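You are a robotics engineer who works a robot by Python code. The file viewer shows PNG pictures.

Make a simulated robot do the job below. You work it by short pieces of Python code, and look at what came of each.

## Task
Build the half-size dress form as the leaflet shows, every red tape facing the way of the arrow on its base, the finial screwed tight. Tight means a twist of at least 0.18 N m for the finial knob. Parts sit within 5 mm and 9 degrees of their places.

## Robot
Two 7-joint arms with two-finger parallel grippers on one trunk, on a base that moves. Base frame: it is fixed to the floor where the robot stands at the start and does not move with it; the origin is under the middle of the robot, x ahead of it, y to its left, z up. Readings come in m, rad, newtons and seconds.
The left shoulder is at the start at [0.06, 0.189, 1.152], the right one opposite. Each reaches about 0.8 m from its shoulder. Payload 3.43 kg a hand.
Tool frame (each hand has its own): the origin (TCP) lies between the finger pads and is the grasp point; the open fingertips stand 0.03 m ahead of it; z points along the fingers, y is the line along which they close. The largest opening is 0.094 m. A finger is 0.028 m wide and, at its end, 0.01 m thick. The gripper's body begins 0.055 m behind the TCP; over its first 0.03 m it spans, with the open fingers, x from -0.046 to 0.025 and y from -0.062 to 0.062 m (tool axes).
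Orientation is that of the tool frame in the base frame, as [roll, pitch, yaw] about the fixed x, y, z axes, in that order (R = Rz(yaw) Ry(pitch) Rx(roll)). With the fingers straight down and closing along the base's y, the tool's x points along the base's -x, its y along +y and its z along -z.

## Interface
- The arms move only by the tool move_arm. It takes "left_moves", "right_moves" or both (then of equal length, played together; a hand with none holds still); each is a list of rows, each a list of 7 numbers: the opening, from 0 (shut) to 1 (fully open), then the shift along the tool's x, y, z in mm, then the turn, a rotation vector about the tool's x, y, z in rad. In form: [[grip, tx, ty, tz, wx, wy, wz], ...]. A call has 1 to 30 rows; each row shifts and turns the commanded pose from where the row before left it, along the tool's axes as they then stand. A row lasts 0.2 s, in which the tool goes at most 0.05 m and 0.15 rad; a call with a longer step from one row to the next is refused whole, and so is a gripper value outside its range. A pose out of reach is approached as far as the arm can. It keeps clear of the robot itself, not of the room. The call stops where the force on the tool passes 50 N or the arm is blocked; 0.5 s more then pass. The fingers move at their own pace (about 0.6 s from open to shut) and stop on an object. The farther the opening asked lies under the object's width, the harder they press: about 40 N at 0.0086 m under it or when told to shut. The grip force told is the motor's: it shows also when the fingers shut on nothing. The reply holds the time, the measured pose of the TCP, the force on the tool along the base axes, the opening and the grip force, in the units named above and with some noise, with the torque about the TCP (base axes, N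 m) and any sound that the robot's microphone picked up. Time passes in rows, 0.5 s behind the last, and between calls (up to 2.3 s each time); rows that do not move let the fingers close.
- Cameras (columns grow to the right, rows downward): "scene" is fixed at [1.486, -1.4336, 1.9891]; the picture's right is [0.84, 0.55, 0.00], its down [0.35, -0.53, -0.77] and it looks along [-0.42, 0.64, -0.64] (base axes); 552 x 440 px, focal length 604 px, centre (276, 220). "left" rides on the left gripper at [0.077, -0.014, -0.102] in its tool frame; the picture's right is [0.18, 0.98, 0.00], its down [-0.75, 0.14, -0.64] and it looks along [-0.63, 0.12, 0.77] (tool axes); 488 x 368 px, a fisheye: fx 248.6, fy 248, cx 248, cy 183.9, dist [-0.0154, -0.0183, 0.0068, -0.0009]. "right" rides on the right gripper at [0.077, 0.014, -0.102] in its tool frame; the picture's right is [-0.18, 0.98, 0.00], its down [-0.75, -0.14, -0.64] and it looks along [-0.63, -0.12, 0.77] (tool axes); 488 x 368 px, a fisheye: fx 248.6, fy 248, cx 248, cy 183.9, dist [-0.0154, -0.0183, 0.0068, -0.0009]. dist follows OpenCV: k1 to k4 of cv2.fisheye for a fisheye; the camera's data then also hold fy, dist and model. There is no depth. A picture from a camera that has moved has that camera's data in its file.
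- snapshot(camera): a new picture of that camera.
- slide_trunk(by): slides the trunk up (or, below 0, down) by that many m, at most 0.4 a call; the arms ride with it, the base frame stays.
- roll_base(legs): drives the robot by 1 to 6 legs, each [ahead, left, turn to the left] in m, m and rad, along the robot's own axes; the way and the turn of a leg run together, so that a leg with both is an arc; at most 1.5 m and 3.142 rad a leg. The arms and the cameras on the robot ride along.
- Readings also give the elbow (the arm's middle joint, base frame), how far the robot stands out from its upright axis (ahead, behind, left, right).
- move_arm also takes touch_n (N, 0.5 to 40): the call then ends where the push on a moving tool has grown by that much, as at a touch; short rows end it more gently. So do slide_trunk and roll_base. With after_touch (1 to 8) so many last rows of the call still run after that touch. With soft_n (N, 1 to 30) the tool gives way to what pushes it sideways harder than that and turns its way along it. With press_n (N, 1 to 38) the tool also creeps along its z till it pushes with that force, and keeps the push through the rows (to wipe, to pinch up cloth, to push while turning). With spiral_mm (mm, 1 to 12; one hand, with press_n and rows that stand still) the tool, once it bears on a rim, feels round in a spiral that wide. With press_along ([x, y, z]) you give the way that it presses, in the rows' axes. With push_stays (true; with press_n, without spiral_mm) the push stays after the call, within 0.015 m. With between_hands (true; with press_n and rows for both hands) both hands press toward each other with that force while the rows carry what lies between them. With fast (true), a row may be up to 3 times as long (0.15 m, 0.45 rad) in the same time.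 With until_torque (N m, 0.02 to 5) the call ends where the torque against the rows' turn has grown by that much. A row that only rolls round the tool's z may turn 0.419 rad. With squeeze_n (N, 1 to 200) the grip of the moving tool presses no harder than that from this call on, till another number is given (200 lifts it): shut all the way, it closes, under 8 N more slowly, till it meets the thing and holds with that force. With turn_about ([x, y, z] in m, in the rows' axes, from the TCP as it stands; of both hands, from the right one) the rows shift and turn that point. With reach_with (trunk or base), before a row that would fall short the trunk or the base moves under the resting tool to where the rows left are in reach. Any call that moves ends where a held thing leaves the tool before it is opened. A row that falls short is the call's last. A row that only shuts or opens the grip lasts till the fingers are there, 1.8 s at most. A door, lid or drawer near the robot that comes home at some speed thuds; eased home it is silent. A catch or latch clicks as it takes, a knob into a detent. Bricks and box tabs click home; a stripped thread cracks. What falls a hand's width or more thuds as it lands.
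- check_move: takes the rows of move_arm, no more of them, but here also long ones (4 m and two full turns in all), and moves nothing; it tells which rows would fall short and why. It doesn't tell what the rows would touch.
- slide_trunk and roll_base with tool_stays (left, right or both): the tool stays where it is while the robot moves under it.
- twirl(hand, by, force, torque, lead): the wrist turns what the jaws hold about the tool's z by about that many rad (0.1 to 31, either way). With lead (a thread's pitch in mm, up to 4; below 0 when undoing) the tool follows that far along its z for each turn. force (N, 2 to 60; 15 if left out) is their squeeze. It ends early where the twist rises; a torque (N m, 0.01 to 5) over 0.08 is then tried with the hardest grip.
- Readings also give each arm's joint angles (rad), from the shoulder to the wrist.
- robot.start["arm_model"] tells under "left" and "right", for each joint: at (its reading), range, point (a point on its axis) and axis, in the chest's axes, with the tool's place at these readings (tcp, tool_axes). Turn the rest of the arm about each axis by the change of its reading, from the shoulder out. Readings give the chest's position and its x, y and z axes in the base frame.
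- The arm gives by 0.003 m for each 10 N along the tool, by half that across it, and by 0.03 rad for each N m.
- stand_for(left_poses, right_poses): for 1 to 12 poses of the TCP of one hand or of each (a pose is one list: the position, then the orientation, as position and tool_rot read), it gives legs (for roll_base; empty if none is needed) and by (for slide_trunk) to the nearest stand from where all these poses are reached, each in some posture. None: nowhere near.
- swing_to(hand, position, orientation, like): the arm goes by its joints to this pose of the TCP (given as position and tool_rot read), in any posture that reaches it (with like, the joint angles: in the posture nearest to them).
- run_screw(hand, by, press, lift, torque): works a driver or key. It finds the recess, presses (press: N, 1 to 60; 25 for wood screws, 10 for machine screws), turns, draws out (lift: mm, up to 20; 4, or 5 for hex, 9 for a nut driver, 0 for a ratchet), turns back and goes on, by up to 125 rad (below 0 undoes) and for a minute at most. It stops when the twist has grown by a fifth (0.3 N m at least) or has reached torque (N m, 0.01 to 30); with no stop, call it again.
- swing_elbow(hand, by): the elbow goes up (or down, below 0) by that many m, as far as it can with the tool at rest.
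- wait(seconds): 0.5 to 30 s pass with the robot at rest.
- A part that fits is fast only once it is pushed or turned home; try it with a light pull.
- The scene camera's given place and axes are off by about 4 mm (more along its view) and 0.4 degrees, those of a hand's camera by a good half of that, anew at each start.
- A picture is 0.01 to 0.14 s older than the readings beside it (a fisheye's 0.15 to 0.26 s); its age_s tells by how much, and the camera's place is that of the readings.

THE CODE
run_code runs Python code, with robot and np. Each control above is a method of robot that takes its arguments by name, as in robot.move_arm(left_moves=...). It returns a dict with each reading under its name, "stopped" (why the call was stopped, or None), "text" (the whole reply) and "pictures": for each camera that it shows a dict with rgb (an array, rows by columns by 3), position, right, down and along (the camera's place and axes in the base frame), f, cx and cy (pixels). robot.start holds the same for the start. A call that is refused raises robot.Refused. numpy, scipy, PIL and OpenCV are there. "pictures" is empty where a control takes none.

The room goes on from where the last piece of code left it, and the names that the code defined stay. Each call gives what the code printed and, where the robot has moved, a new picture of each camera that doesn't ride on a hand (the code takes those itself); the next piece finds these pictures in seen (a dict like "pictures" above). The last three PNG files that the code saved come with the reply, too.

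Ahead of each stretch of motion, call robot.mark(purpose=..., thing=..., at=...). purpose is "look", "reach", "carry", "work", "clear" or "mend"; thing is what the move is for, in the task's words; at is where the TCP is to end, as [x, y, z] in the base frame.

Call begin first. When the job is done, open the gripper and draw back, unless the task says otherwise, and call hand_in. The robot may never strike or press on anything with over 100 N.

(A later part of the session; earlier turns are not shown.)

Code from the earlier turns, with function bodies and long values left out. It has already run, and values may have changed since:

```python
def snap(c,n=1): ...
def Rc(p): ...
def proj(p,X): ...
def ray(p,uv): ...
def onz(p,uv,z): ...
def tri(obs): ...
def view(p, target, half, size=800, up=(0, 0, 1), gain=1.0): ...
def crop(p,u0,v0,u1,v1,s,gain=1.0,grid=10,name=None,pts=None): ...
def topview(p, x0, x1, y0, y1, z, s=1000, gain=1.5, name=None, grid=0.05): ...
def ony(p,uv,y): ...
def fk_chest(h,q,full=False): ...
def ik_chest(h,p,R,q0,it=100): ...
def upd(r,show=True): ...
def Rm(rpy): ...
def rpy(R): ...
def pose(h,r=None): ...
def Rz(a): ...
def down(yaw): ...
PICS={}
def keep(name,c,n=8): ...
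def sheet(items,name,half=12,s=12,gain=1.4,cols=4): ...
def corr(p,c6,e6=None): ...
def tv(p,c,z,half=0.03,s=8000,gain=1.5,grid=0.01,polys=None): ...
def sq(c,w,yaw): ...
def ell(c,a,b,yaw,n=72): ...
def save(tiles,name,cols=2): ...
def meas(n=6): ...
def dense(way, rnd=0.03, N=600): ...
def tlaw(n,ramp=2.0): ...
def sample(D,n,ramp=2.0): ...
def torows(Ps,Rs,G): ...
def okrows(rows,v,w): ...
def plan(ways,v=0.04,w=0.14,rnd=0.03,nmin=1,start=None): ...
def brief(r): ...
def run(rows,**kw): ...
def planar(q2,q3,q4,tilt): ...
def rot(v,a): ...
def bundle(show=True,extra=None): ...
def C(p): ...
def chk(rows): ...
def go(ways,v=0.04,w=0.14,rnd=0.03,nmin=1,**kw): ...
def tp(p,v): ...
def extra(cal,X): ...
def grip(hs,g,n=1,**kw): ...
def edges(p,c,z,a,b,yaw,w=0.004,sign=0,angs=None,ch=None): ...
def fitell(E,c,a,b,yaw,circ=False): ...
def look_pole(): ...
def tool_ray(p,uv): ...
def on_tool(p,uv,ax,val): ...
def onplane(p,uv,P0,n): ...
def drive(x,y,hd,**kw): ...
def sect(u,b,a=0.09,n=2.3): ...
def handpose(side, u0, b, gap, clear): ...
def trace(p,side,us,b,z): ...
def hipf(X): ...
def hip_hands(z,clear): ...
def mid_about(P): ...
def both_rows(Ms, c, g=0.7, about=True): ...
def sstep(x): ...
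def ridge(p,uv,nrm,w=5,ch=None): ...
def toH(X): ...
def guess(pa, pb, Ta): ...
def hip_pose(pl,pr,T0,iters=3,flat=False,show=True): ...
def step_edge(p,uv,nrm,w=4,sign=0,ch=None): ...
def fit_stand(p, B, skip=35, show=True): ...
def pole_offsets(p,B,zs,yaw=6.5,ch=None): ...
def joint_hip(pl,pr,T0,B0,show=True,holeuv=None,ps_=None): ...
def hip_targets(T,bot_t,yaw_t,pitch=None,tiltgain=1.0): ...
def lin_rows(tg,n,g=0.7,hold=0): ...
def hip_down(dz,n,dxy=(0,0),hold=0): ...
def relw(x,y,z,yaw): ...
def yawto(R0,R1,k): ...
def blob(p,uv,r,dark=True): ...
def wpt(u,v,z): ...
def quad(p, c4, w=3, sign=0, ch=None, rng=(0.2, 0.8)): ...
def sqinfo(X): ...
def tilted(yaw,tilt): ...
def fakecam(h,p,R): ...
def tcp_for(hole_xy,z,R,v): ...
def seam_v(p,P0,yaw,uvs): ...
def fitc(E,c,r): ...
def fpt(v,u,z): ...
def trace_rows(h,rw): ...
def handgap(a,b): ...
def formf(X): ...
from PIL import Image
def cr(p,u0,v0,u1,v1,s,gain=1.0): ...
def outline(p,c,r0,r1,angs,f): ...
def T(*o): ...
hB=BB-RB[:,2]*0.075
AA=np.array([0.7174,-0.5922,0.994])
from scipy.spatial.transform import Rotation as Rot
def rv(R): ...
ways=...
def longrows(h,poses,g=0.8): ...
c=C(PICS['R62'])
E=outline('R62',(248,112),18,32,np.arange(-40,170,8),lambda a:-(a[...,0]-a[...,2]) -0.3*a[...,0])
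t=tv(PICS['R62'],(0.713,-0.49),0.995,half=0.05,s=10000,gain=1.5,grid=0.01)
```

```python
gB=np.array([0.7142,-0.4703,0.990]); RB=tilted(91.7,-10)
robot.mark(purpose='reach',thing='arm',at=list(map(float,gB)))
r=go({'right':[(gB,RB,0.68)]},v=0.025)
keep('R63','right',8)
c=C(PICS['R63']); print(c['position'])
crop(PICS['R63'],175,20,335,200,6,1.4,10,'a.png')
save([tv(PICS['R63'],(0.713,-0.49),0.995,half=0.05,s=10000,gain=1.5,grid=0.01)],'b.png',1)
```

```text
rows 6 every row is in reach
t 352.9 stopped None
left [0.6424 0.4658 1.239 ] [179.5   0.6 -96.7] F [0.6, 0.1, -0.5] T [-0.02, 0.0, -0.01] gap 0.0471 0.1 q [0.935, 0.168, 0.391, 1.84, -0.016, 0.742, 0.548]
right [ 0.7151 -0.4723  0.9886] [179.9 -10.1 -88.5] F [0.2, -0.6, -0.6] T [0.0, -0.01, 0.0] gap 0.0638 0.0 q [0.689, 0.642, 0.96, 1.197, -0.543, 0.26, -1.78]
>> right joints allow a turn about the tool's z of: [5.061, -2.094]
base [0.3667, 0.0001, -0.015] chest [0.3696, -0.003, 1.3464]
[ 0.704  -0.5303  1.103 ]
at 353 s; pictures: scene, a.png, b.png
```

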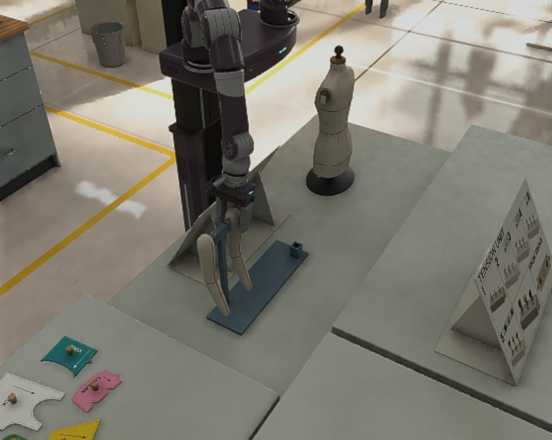

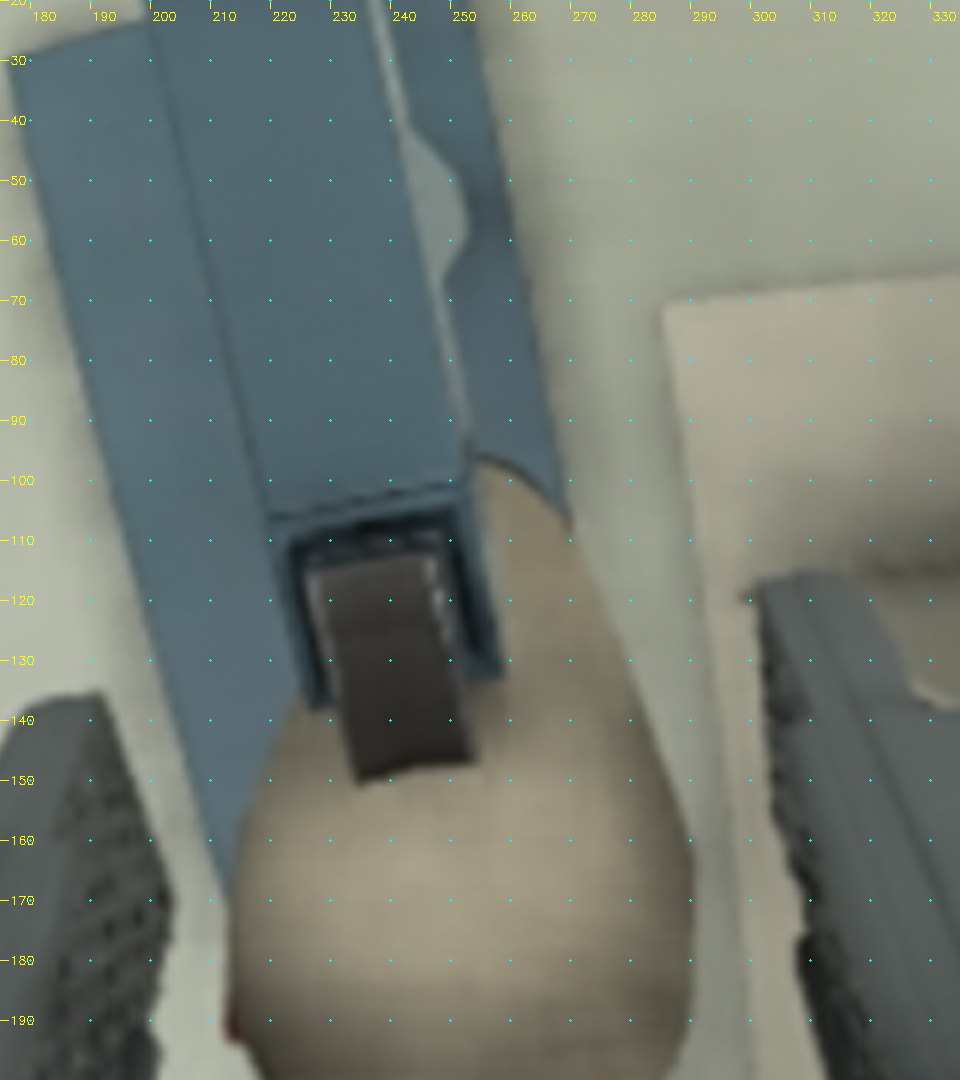

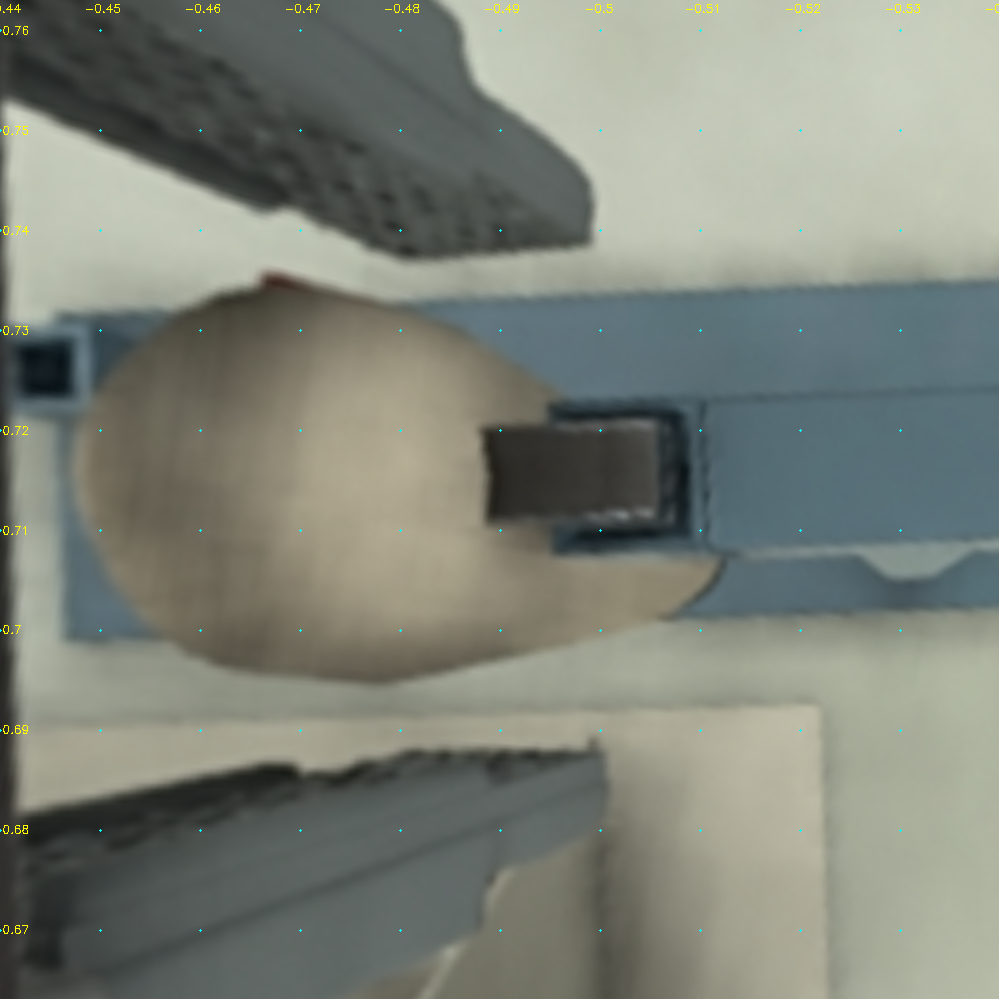

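```python
r=grip('right',0.0,1,squeeze_n=28)
keep('R64','right',8)
pB0,RB0=pose('right')
crop(PICS['R64'],195,70,305,200,8,1.6,10,'a.png')
for nm,a,b in [('sock in L',(228.5,64.5),(220,106.5)),('sock in R',(249,61),(253,100.5)),('sock out R',(252.3,81),(258.8,132.7)),('br in L',(232.5,68.3),(226,114.8)),('br in R',(246.3,66),(247.7,111.3)),('br out L',(237,90.5),(234.3,151)),('br out R',(249,88.7),(254.5,147.3))]:
    print(nm,T(('R62',a),('R63',b)))
```

```text
t 354.7 stopped None
left [0.6424 0.4664 1.2392] [179.5   0.6 -96.7] F [0.8, 0.1, 0.2] T [-0.02, 0.03, -0.01] gap 0.0471 0.0 q [0.935, 0.168, 0.389, 1.84, -0.016, 0.744, 0.546]
right [ 0.7146 -0.4694  0.9887] [-179.9  -10.1  -88.6] F [0.8, 1.4, 0.4] T [0.06, 0.0, 0.03] gap 0.0418 23.4 q [0.691, 0.641, 0.96, 1.204, -0.541, 0.251, -1.784]
>> right joints allow a turn about the tool's z of: [5.061, -2.094]
base [0.3667, 0.0001, -0.015] chest [0.3696, -0.0028, 1.3464]
sock in L (array([ 0.7227, -0.5106,  0.9962]), [array([0.2, 0.2]), array([-0.2, -0.4])])
sock in R (array([ 0.7077, -0.5109,  0.996 ]), [array([-0.4,  0.3]), array([ 0.7, -0.5])])
sock out R (array([ 0.7075, -0.4949,  0.9931]), [array([-0.3,  0.2]), array([ 0.4, -0.4])])
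br in L (array([ 0.7198, -0.5074,  1.0011]), [array([-0.1,  0.2]), array([ 0.1, -0.3])])
br in R (array([ 0.7101, -0.5076,  1.0018]), [array([-0.7,  0.2]), array([ 1.2, -0.4])])
br out L (array([ 0.7194, -0.49  ,  0.9999]), [array([-0.1,  0.1]), array([ 0.2, -0.2])])
br out R (array([ 0.7104, -0.4898,  0.9982]), [array([-0. ,  0.1]), array([ 0. , -0.3])])
at 355 s; pictures: scene, a.png
```

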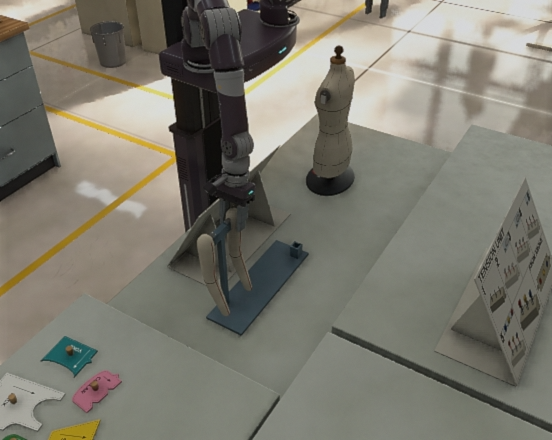

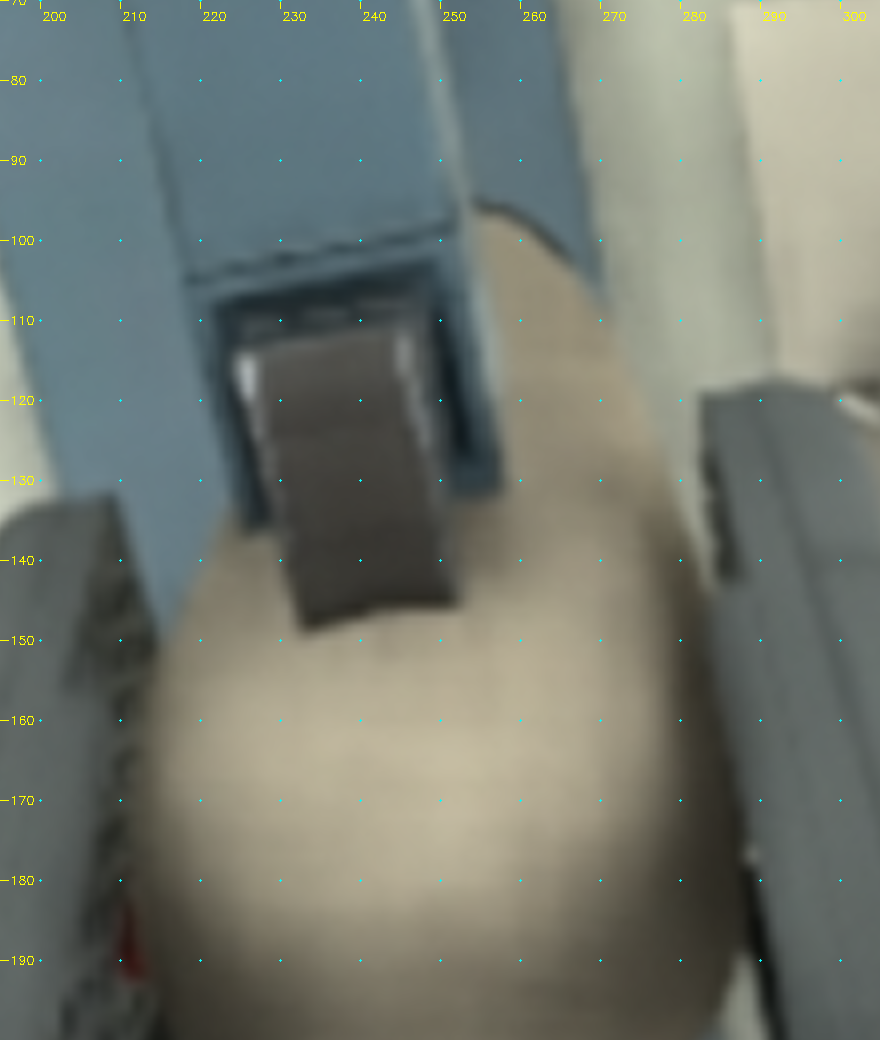

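```python
c=C(PICS['R64']); P=PICS['R64']; print(P.keys())
Q=np.array([onz(c,q,0.995) for q in [(218.3,105.3),(252,98.5),(257.7,131.8),(225.3,136.8)]]); print(Q.round(4),Q.mean(0))
SKB=Q.mean(0)
robot.mark(purpose='carry',thing='arm',at=[0.674,0.047,1.085])
p,R=pose('right')
r=go({'right':[(p+np.array([0,0,0.042]),R,0.0)]},v=0.006,touch_n=7)
keep('R65','right',8); keep('S65','scene',8)
crop(PICS['R65'],195,50,305,200,7,1.6,10,'a.png')
cr('S65',195,175,270,315,7,1.8).save('b.png')
```

```text
dict_keys(['position', 'right', 'down', 'along', 'f', 'cx', 'cy', 'fy', 'dist', 'model', 'age_s', 'rgb', 'f32', 'hand', 'state'])
[[ 0.7225 -0.5097  0.995 ]
 [ 0.7074 -0.5103  0.995 ]
 [ 0.7072 -0.4947  0.995 ]
 [ 0.7222 -0.4945  0.995 ]] [ 0.7148 -0.5023  0.995 ]
rows 9 every row is in reach
t 356.9 stopped None
left [0.6424 0.4662 1.2392] [179.5   0.6 -96.7] F [0.5, -0.2, 0.2] T [-0.05, -0.02, 0.0] gap 0.0471 0.1 q [0.935, 0.168, 0.389, 1.84, -0.016, 0.744, 0.546]
right [ 0.7148 -0.4707  1.0308] [-179.9  -10.3  -88.6] F [-1.0, -0.2, -0.5] T [0.0, 0.0, 0.0] gap 0.0418 24.0 q [0.689, 0.531, 0.906, 1.326, -0.473, 0.288, -1.854]
>> right joints allow a turn about the tool's z of: [5.061, -1.571]
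base [0.3667, 0.0001, -0.015] chest [0.3697, -0.0029, 1.3464]
at 357 s; pictures: scene, a.png, b.png
```

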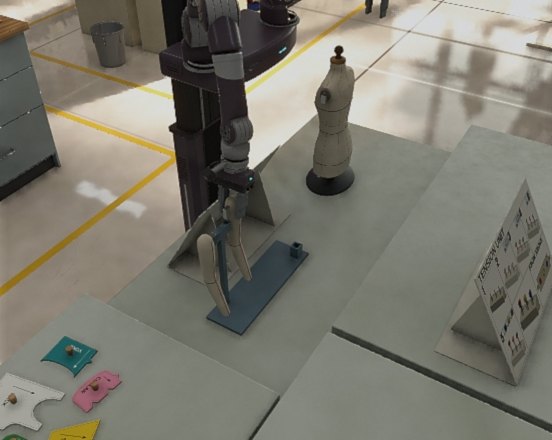

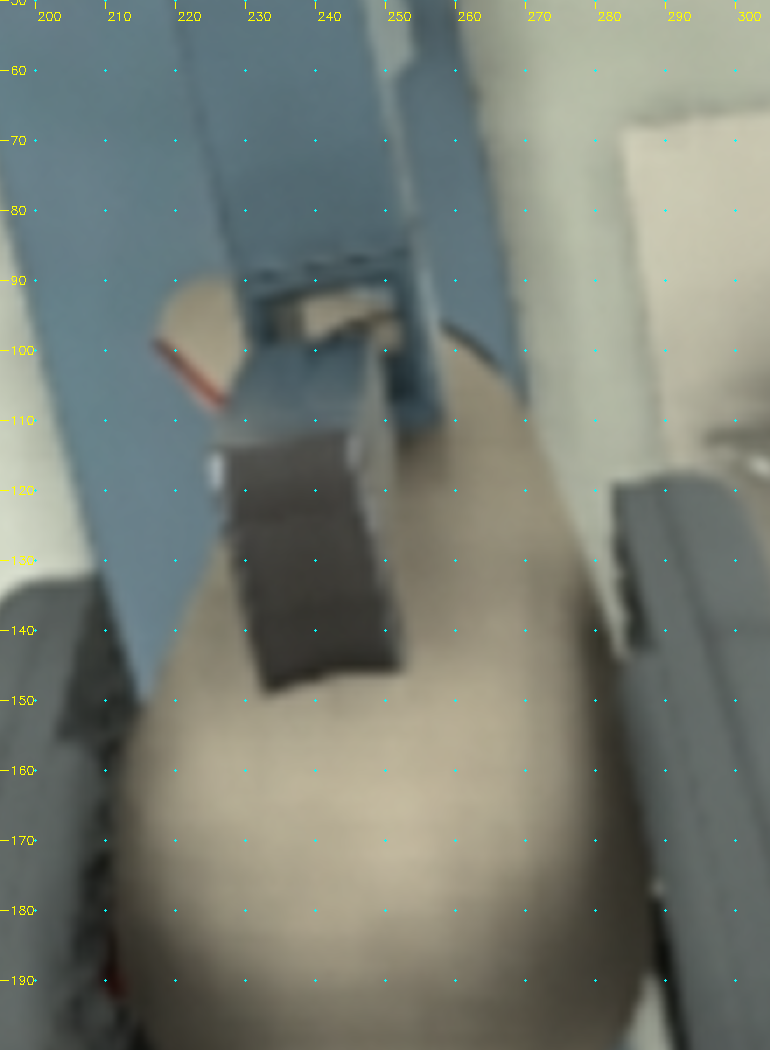

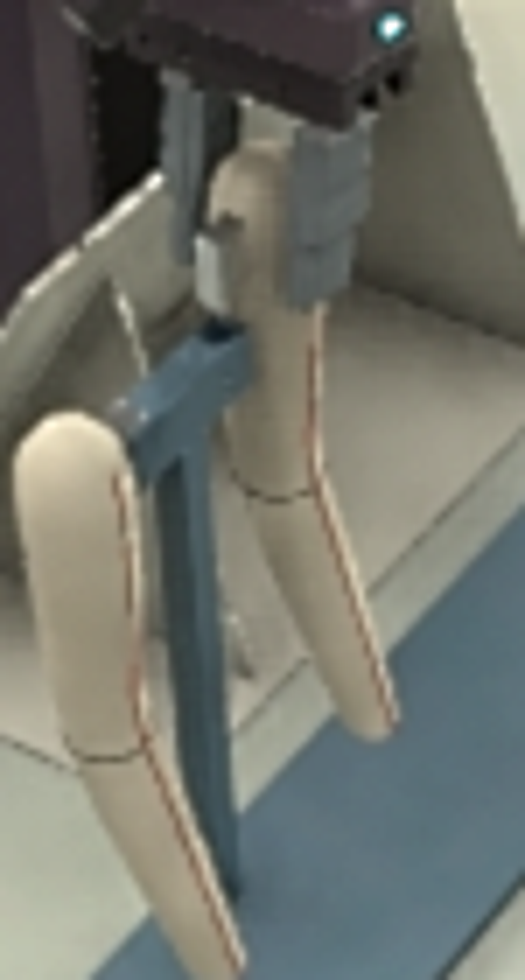

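```python
c=C(PICS['R65']); p,R=pose('right')
print('top',onz(c,(236,113),1.043),'tip',[onz(c,(239.5,99.3),z).round(4) for z in (1.009,1.013)])
RBf=tilted(-85.2,-8.8)
hv=np.array([0.672,0.041,1.126])
ways={'right':[(np.array([0.718,-0.41,1.07]),tilted(86,-10),0.0),(np.array([0.72,-0.16,1.125]),tilted(-25,-9.4),0.0),(np.array([0.681,-0.03,1.13]),tilted(-82,-8.8),0.0),(hv,RBf,0.0)]}
rows=plan(ways,v=0.035,w=0.13,rnd=0.04)
print(chk(rows))
rr=np.array(rows['right'] if 'right' in rows else rows['right_moves']); print(rr.round(3))
```

```text
top [ 0.7151 -0.5049  1.043 ] tip [array([ 0.7159, -0.5046,  1.009 ]), array([ 0.7155, -0.5053,  1.013 ])]
rows 28 every row is in reach
True
[[  0.    -10.308  -0.946  -9.66   -0.004  -0.001   0.018]
 [  0.    -24.71   -1.701 -22.862  -0.009  -0.002   0.046]
 [  0.    -23.548   0.001 -18.302  -0.016  -0.002   0.085]
 [  0.    -16.478   2.022  -7.672  -0.021  -0.001   0.123]
 [  0.    -15.338   4.048  -6.435  -0.022  -0.      0.128]
 [  0.    -14.688   6.105  -6.311  -0.022  -0.      0.128]
 [  0.    -13.785   8.061  -6.149  -0.022  -0.      0.128]
 [  0.    -12.641   9.882  -5.947  -0.022  -0.      0.128]
 [  0.    -11.275  11.538  -5.707  -0.022  -0.      0.128]
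 [  0.     -9.709  13.001  -5.434  -0.022  -0.      0.128]
 [  0.     -7.97   14.246  -5.133  -0.022  -0.      0.128]
 [  0.     -6.087  15.253  -4.807  -0.022  -0.      0.128]
 [  0.     -4.091  16.005  -4.463  -0.022  -0.      0.128]
 [  0.     -2.016  16.489  -4.107  -0.022  -0.      0.128]
 [  0.      0.103  16.697  -3.744  -0.022  -0.      0.128]
 [  0.      2.232  16.626  -3.38   -0.022  -0.      0.128]
 [  0.      4.486  16.242  -2.894  -0.022  -0.      0.128]
 [  0.      8.422  14.875  -0.901  -0.021  -0.001   0.128]
 [  0.     12.248  12.589   1.208  -0.021  -0.001   0.128]
 [  0.     13.935  10.76    1.611  -0.02   -0.001   0.128]
 [  0.     15.194   8.859   1.795  -0.02   -0.001   0.128]
 [  0.     16.2     6.811   1.936  -0.02   -0.001   0.128]
 [  0.     16.936   4.649   2.032  -0.02   -0.001   0.128]
 [  0.     17.411   2.419   2.09   -0.02   -0.001   0.128]
 [  0.     19.76    0.832   2.735  -0.019  -0.001   0.118]
 [  0.     32.46    0.833   6.382  -0.01   -0.      0.062]
 [  0.     29.408  -0.323   6.23   -0.004  -0.      0.025]
 [  0.      9.888  -0.348   2.102  -0.001  -0.      0.008]]
at 357 s; pictures: scene
```

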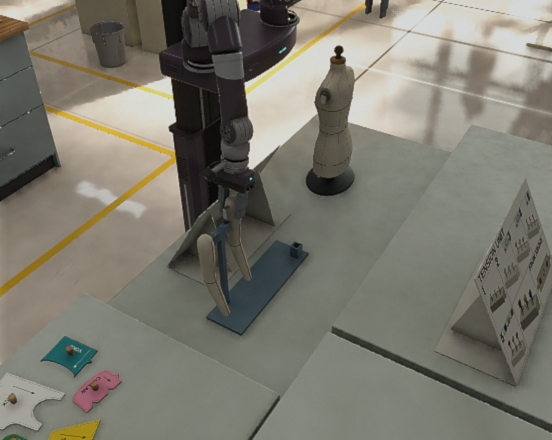

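```python
RBf=tilted(-85.2,-9.3)
hv=np.array([0.6725,0.036,1.128])
ways={'right':[(np.array([0.718,-0.41,1.07]),tilted(86,-10),0.0),(np.array([0.72,-0.17,1.125]),tilted(-22,-9.6),0.0),(np.array([0.679,-0.01,1.132]),tilted(-76,-9.3),0.0),(hv,RBf,0.0)]}
r=go(ways,v=0.032,w=0.13,rnd=0.04)
keep('R66','right',8); keep('S66','scene',8)
Image.fromarray(np.clip(PICS['R66']['rgb'],0,255).astype(np.uint8)).resize((976,736),Image.LANCZOS).save('a.png')
crop(PICS['R66'],195,40,305,170,8,1.6,10,'b.png')
```

```text
rows 29 every row is in reach
t 363.2 stopped None
left [0.6423 0.4662 1.2396] [179.5   0.5 -96.7] F [-0.2, 0.6, -0.3] T [-0.01, 0.02, 0.01] gap 0.0471 0.0 q [0.935, 0.171, 0.368, 1.852, -0.017, 0.747, 0.548]
right [0.6697 0.0363 1.1293] [-179.9   -9.2   94.9] F [0.3, 0.3, -0.3] T [0.0, 0.02, -0.01] gap 0.0418 24.0 q [-0.684, 0.063, 0.941, 1.679, 0.358, 0.396, 1.826]
>> right joints allow a turn about the tool's z of: [1.396, -4.887]
base [0.3667, 0.0001, -0.015] chest [0.3705, -0.0007, 1.3447]
at 363 s; pictures: scene, a.png, b.png
```

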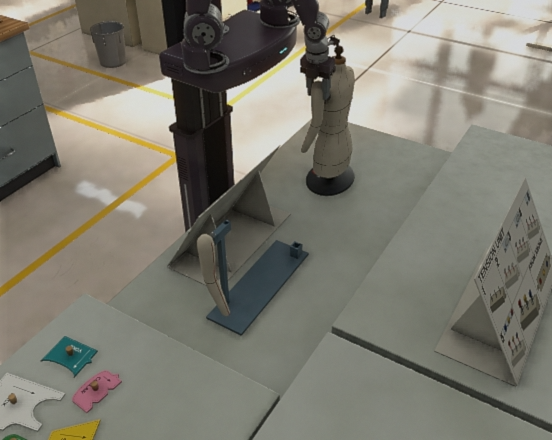

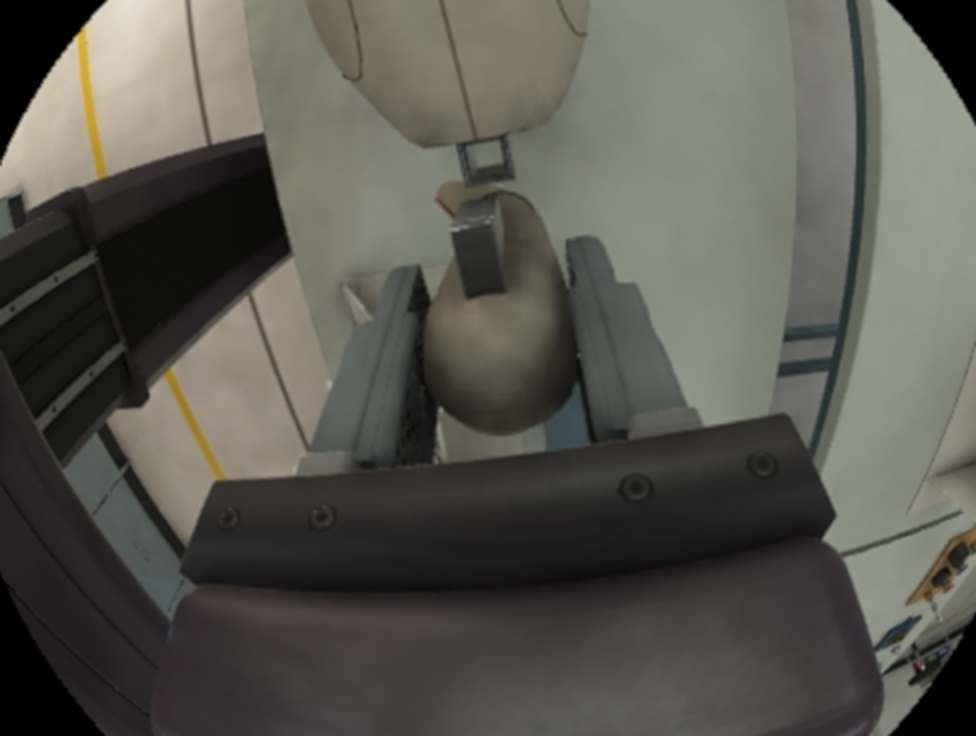

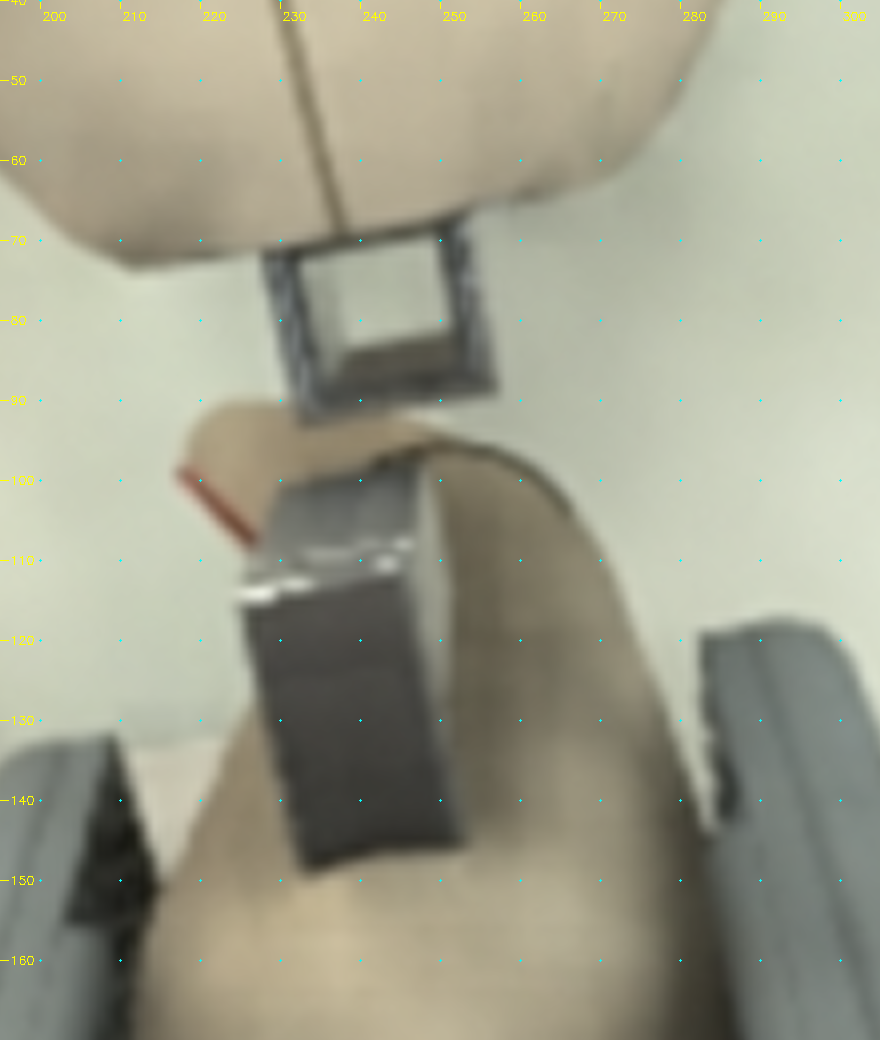

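```python
c=C(PICS['R66']); c4=C(PICS['R64'])
print(PICS['R66']['state'] if not isinstance(PICS['R66']['state'],dict) else list(PICS['R66']['state'].keys()))
for z in [1.083,1.0865,1.09]:
    a=onz(c,(232.5,93.3),z); b=onz(c,(257.3,89.2),z); a2=onz(c,(227.7,71.5),z); b2=onz(c,(253,66.5),z)
    print(z,a.round(4),b.round(4),np.linalg.norm(a-b).round(4),a2.round(4),b2.round(4),np.degrees(np.arctan2(*(b-a)[[1,0]])).round(1))
print('seam',onz(c,(229.5,40),1.125),onz(c,(238,69),1.11))
print(T(('R66',(257.3,89.2)),('R61',(231.8,71.8))),T(('R66',(232.5,93.3)),('R61',(251,69))))
# peg in this picture
p,R=pose('right')
zt=p[2]+0.0123
print('br top',[onz(c,q,zt).round(4) for q in [(225,115.3),(246.3,111.3),(252.7,146),(232.7,149.7)]])
print('tip',[onz(c,q,zt-0.031).round(4) for q in [(230.5,100.7),(247.7,97.5)]])
print('ref br top',[onz(c4,q,1.001).round(4) for q in [(225,115.3),(246.3,111.3),(252.7,146),(232.7,149.7)]],SKB)
save([tv(PICS['R66'],(0.669,0.075),1.0865,half=0.03,s=15000,gain=1.5,grid=0.005)],'b.png',1)
```

```text
['stopped', 'time', 'left_position', 'left_tool_rot', 'left_ft_force', 'left_ft_torque', 'left_finger_gap', 'left_finger_force', 'left_joint angles', 'left_elbow', 'right_position', 'right_tool_rot', 'right_ft_force', 'right_ft_torque', 'right_finger_gap', 'right_finger_force', 'right_joint angles', 'right_elbow', "right joints allow a turn about the tool's z of", 'trunk travel left (down, up)', 'robot x, y, heading', 'stands out', 'chest position', 'chest axes']
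1.083 [0.6599 0.0696 1.083 ] [0.6759 0.0708 1.083 ] 0.0161 [0.6584 0.0843 1.083 ] [0.6746 0.086  1.083 ] 4.4
1.0865 [0.6602 0.0702 1.0865] [0.676  0.0714 1.0865] 0.0158 [0.6589 0.0846 1.0865] [0.6746 0.0862 1.0865] 4.4
1.09 [0.6606 0.0707 1.09  ] [0.676  0.0719 1.09  ] 0.0154 [0.6593 0.0849 1.09  ] [0.6747 0.0864 1.09  ] 4.4
seam [0.6659 0.1026 1.125 ] [0.6671 0.0871 1.11  ]
(array([0.6773, 0.0718, 1.0894]), [array([ 2.1, -0.1]), array([ 1.5, -0.2])]) (array([0.6617, 0.0707, 1.0898]), [array([ 1.8, -0.2]), array([1.3, 0. ])])
br top [array([0.662 , 0.0702, 1.1416]), array([0.6711, 0.0711, 1.1416]), array([0.6723, 0.0552, 1.1416]), array([0.6634, 0.0542, 1.1416])]
tip [array([0.6613, 0.0702, 1.1106]), array([0.6707, 0.0711, 1.1106])]
ref br top [array([ 0.7194, -0.506 ,  1.001 ]), array([ 0.7103, -0.5063,  1.001 ]), array([ 0.71  , -0.4904,  1.001 ]), array([ 0.719 , -0.4899,  1.001 ])] [ 0.7148 -0.5023  0.995 ]
at 363 s; pictures: b.png
```

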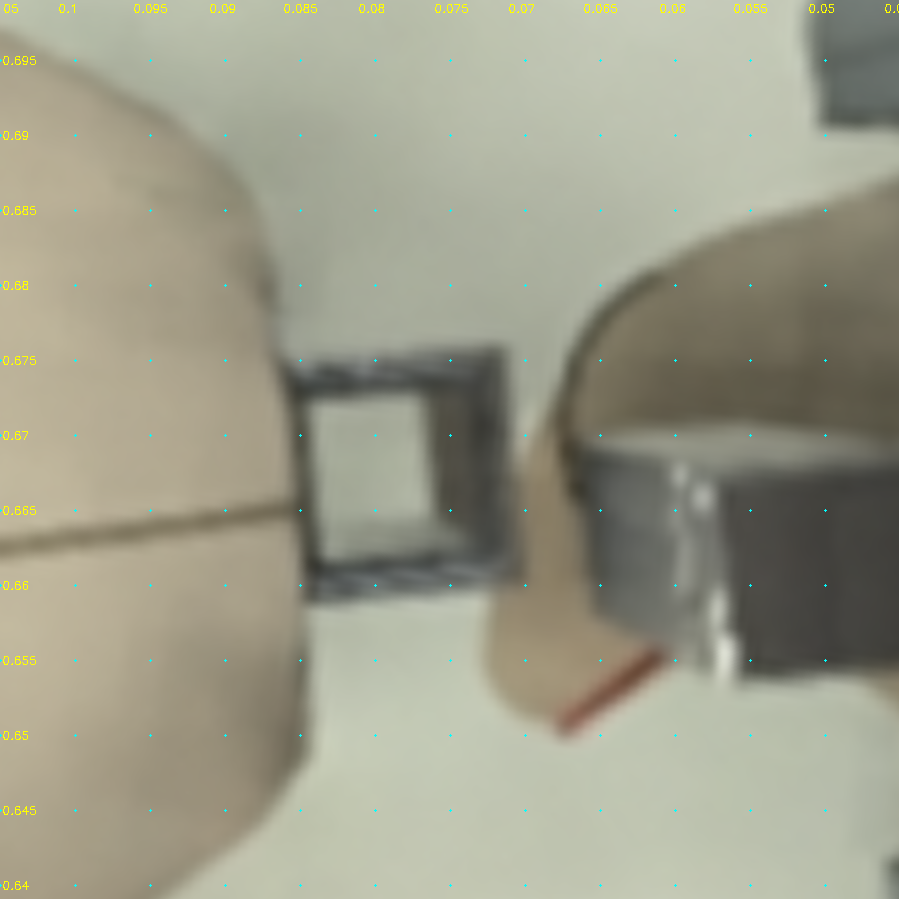

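```python
p,R=pose('right')
r=go({'right':[(p+np.array([0.0009,0.0123,-0.016]),R,0.0)]},v=0.007)
keep('R67','right',8)
c=C(PICS['R67']); print(c['position'])
crop(PICS['R67'],210,70,280,155,12,1.6,5,'a.png')
save([tv(PICS['R67'],(0.668,0.077),1.088,half=0.02,s=22000,gain=1.5,grid=0.005)],'b.png',1)
```

```text
rows 5 every row is in reach
t 365.2 stopped None
left [0.6424 0.4666 1.2394] [179.5   0.5 -96.7] F [-0.8, 0.7, 0.3] T [-0.02, 0.0, 0.02] gap 0.0471 0.0 q [0.935, 0.173, 0.368, 1.852, -0.016, 0.747, 0.548]
right [0.6718 0.0475 1.1147] [-180.    -9.2   95.1] F [-0.2, -0.2, -0.6] T [-0.01, 0.01, 0.01] gap 0.0418 24.0 q [-0.707, 0.122, 0.953, 1.63, 0.38, 0.367, 1.822]
>> right joints allow a turn about the tool's z of: [1.571, -4.887]
base [0.3667, 0.0001, -0.015] chest [0.3706, -0.0004, 1.3447]
[0.6782 0.1067 1.2271]
at 365 s; pictures: scene, a.png, b.png
```

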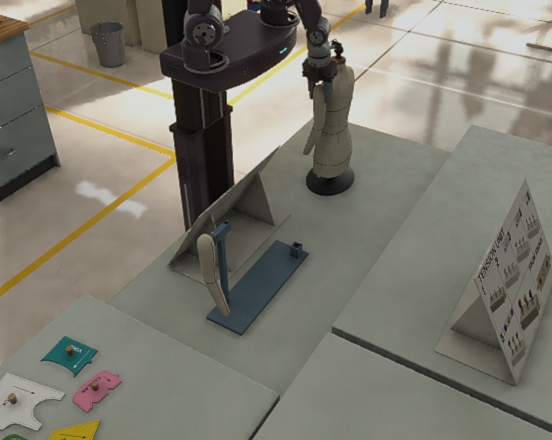

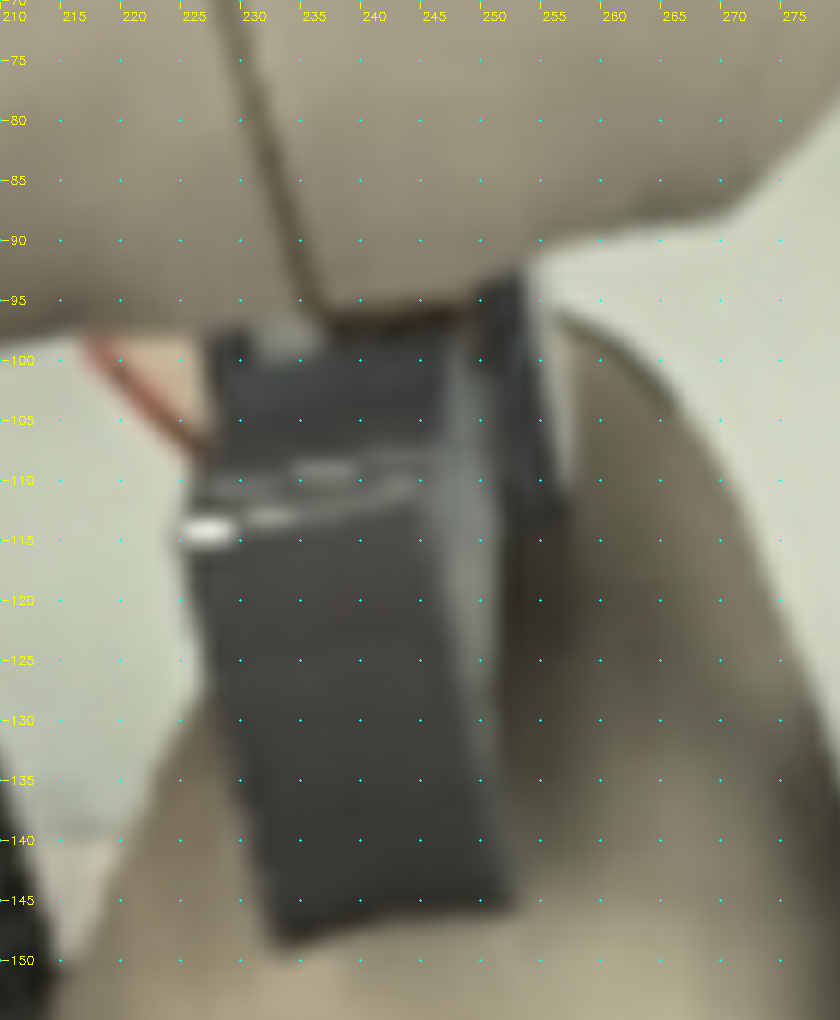

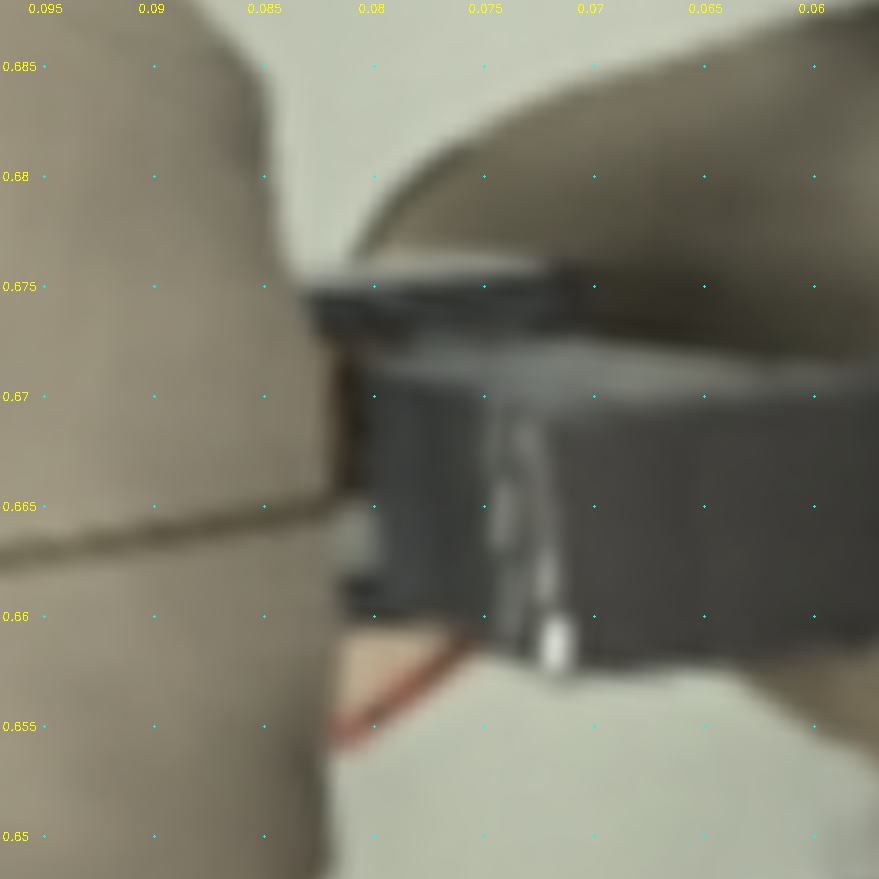

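```python
c=C(PICS['R67']); p,R=pose('right')
zt=p[2]+0.0123
bt=np.mean([onz(c,q,zt) for q in [(225,115.3),(246.3,111.3)]],0); tp=np.mean([onz(c,q,zt-0.031) for q in [(230.5,100.7),(247.7,97.5)]],0)
n=np.array([-np.sin(np.radians(5)),np.cos(np.radians(5)),0]); e=np.array([n[1],-n[0],0])
sk=onz(c,(257,113.3),1.088)+0.0078*n-0.0078*e
print(bt-0.00385*n,tp-0.0046*n,sk)
d=sk-(0.5*(bt-0.00385*n)+0.5*(tp-0.0046*n)); d[2]=0; print(d)
assert np.linalg.norm(d)<0.002
robot.mark(purpose='carry',thing='arm',at=list(map(float,p+d+[0,0,-0.033])))
r=go({'right':[(p+d+np.array([0,0,-0.003]),R,0.0),(p+d+np.array([0,0,-0.036]),R,0.0)]},v=0.003,rnd=0.001,touch_n=3)
keep('R68','right',8); keep('S68','scene',8)
crop(PICS['R68'],210,70,280,155,12,1.6,5,'a.png')
cr('S68',290,35,365,200,6,1.8).save('b.png')
```

```text
[0.668  0.0778 1.127 ] [0.6675 0.077  1.096 ] [0.6672 0.0778 1.088 ]
[-0.0005  0.0004  0.    ]
rows 14 every row is in reach
t 368.2 stopped stopped in row 13 (right hand): the force on the tool changed by as much as was asked; the commanded pose now lies on the row's line, as far along as the tool got
left [0.6438 0.468  1.2391] [179.5   0.5 -96.7] F [-0.6, -0.4, -0.2] T [-0.01, 0.0, -0.01] gap 0.0471 0.1 q [0.935, 0.173, 0.368, 1.852, -0.016, 0.747, 0.548]
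right [0.6715 0.047  1.0849] [-180.    -9.1   95.1] F [-0.5, 0.6, -1.0] T [0.02, 0.0, -0.01] gap 0.0418 23.9 q [-0.709, 0.187, 1.009, 1.573, 0.447, 0.311, 1.752]
>> right joints allow a turn about the tool's z of: [1.92, -4.887]
>> stopped in row 13 (right hand): the force on the tool changed by as much as was asked; the commanded pose now lies on the row's line, as far along as the tool got
base [0.3667, 0.0001, -0.015] chest [0.3703, -0.0003, 1.3432]
at 368 s; pictures: scene, a.png, b.png
```

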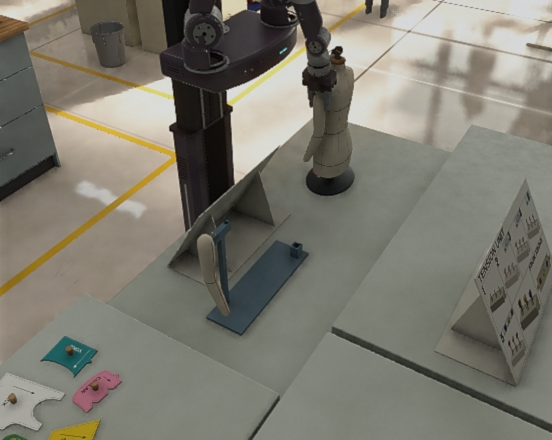

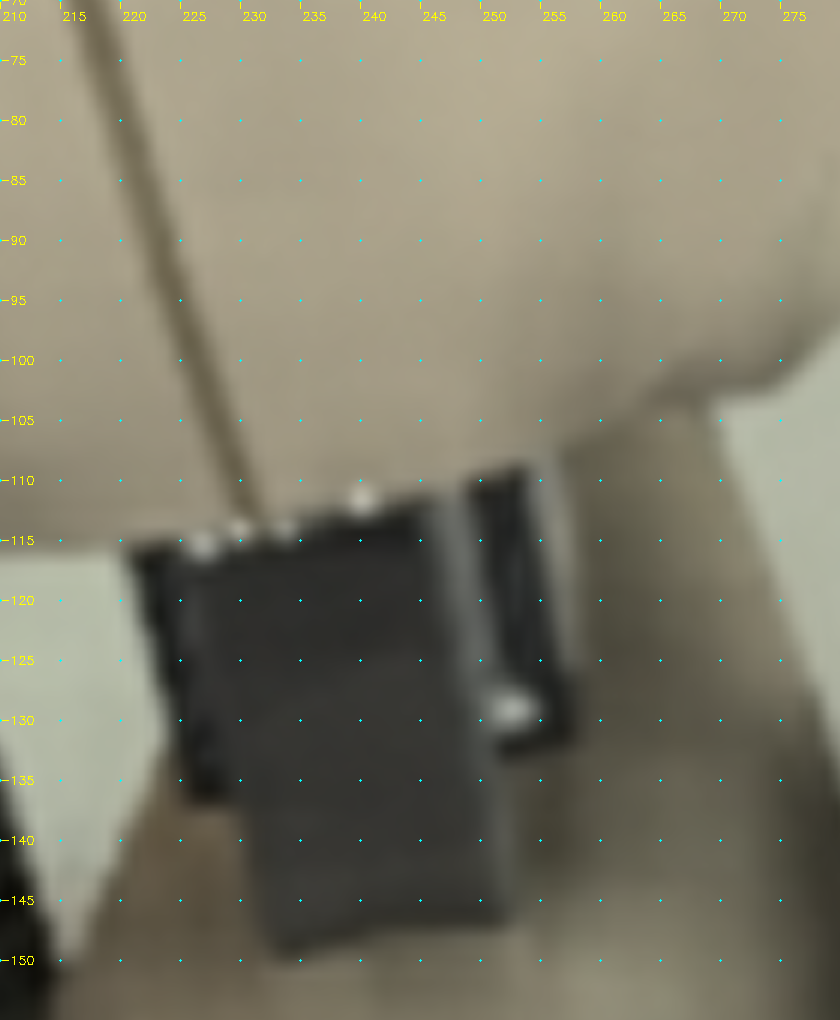

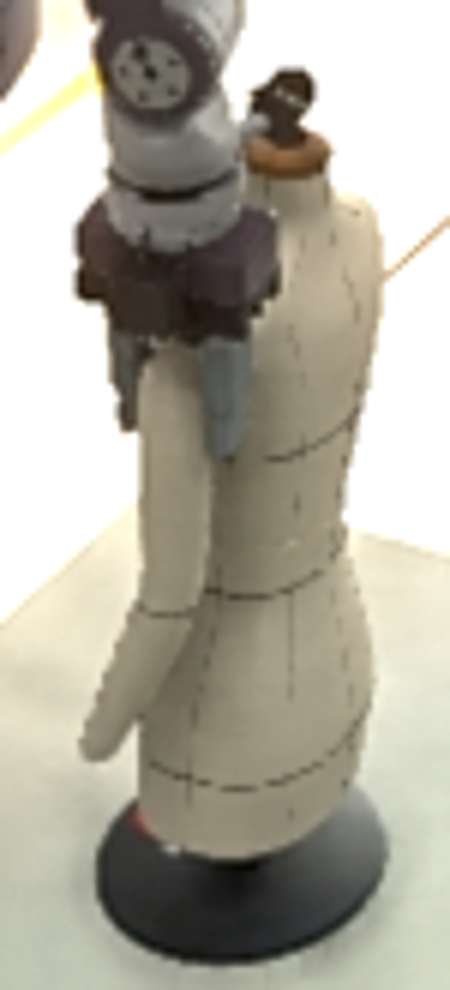

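```python
pS_B,RS_B=pose('right')
robot.mark(purpose='clear',thing='arm',at=list(map(float,pS_B-RS_B[:,2]*0.075)))
r=grip('right',0.72,1)
keep('R69','right',8)
crop(PICS['R69'],190,70,310,230,7,1.6,10,'a.png')
RA=tilted(-88.3,-9); AA=np.array([0.7165,-0.5922,0.990]); hA=AA-RA[:,2]*0.07
p,R=pose('right')
ways={'right':[(p-R[:,2]*0.075,R,0.72),(np.array([0.69,-0.15,1.165]),tilted(-86,-9),0.75),(np.array([0.713,-0.50,1.10]),RA,0.75),(hA,RA,0.75)]}
rows=plan(ways,v=0.045,w=0.13,rnd=0.03); print(chk(rows))
print(np.array(rows['right'] if 'right' in rows else rows['right_moves']).round(2))
```

```text
t 368.8 stopped None
left [0.6436 0.4677 1.2392] [179.5   0.5 -96.7] F [0.3, -0.3, -1.1] T [-0.02, -0.01, 0.0] gap 0.0471 0.1 q [0.935, 0.173, 0.368, 1.852, -0.016, 0.747, 0.548]
right [0.6715 0.0475 1.0852] [-179.9   -9.1   95.1] F [-0.7, -0.4, 0.2] T [-0.02, 0.01, -0.02] gap 0.0681 0.0 q [-0.71, 0.19, 1.004, 1.573, 0.442, 0.314, 1.761]
>> right joints allow a turn about the tool's z of: [1.92, -4.887]
base [0.3667, 0.0001, -0.015] chest [0.37, -0.0006, 1.3433]
rows 19 every row is in reach
True
[[  0.72  -0.     0.   -14.84  -0.    -0.     0.  ]
 [  0.72  -0.34   0.   -35.76  -0.    -0.     0.  ]
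 [  0.72 -18.43   0.08 -27.16  -0.    -0.     0.  ]
 [  0.73 -40.85   0.25  -8.61  -0.    -0.     0.  ]
 [  0.74 -41.65   0.43  -7.94  -0.    -0.     0.  ]
 [  0.74 -41.65   0.61  -7.93  -0.    -0.     0.  ]
 [  0.75 -41.77   0.62  -6.51  -0.    -0.     0.  ]
 [  0.75 -42.3   -0.02  -0.04  -0.    -0.     0.  ]
 [  0.75 -42.39   0.03   1.11  -0.    -0.     0.  ]
 [  0.75 -42.39   0.23   1.11  -0.    -0.     0.  ]
 [  0.75 -42.39   0.43   1.11  -0.    -0.     0.  ]
 [  0.75 -42.39   0.63   1.11  -0.    -0.     0.  ]
 [  0.75 -42.38   0.83   1.11  -0.     0.     0.  ]
 [  0.75 -42.38   1.02   1.11  -0.    -0.     0.  ]
 [  0.75 -42.35   1.19   1.32  -0.    -0.     0.  ]
 [  0.75 -41.78   0.7    5.98  -0.     0.     0.  ]
 [  0.75 -41.39   0.3    9.2   -0.    -0.     0.  ]
 [  0.75 -31.04   0.22   6.94   0.     0.     0.  ]
 [  0.75 -10.35   0.07   2.31   0.     0.     0.  ]]
at 369 s; pictures: scene, a.png
```

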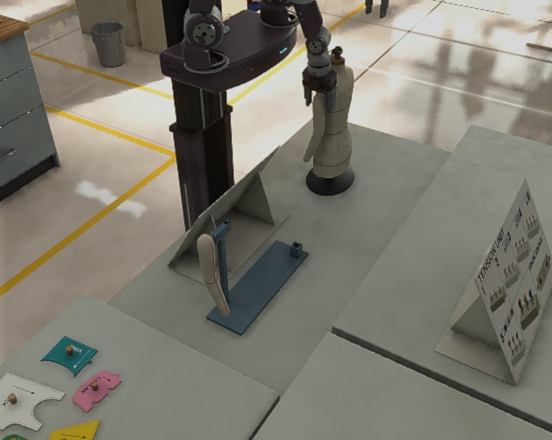

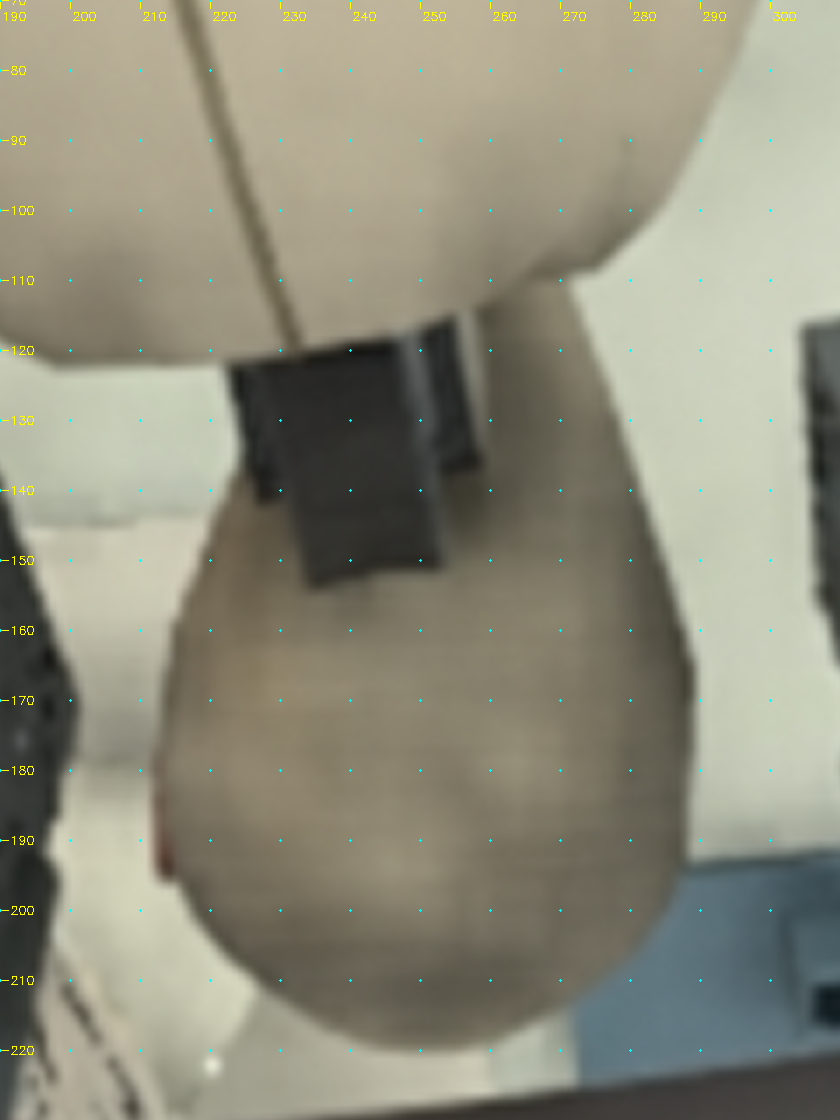

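```python
robot.mark(purpose='reach',thing='arm',at=list(map(float,hA)))
r=go(ways,v=0.045,w=0.13,rnd=0.03)
keep('R70','right',8); keep('S70','scene',8)
crop(PICS['R70'],195,30,305,160,8,1.4,10,'a.png')
save([tv(PICS['R70'],(0.716,-0.575),0.995,half=0.05,s=10000,gain=1.5,grid=0.01)],'b.png',1)
cr('S70',290,35,365,200,6,1.8).save('c.png')
```

```text
rows 19 every row is in reach
t 373.9 stopped None
left [0.643  0.4649 1.2396] [179.5   0.6 -96.7] F [0.2, -1.7, -1.1] T [0.0, -0.04, -0.01] gap 0.0471 0.0 q [0.935, 0.113, 0.494, 1.772, -0.016, 0.759, 0.546]
right [ 0.7164 -0.6017  1.0542] [179.7  -9.5  91.7] F [-0.5, 0.0, -0.1] T [-0.01, -0.01, 0.01] gap 0.0699 0.0 q [0.979, 1.183, 0.112, 1.035, 0.11, 0.955, 0.478]
>> right joints allow a turn about the tool's z of: [2.443, -3.491]
base [0.3667, 0.0001, -0.015] chest [0.3698, -0.0048, 1.3485]
at 374 s; pictures: scene, a.png, b.png, c.png
```

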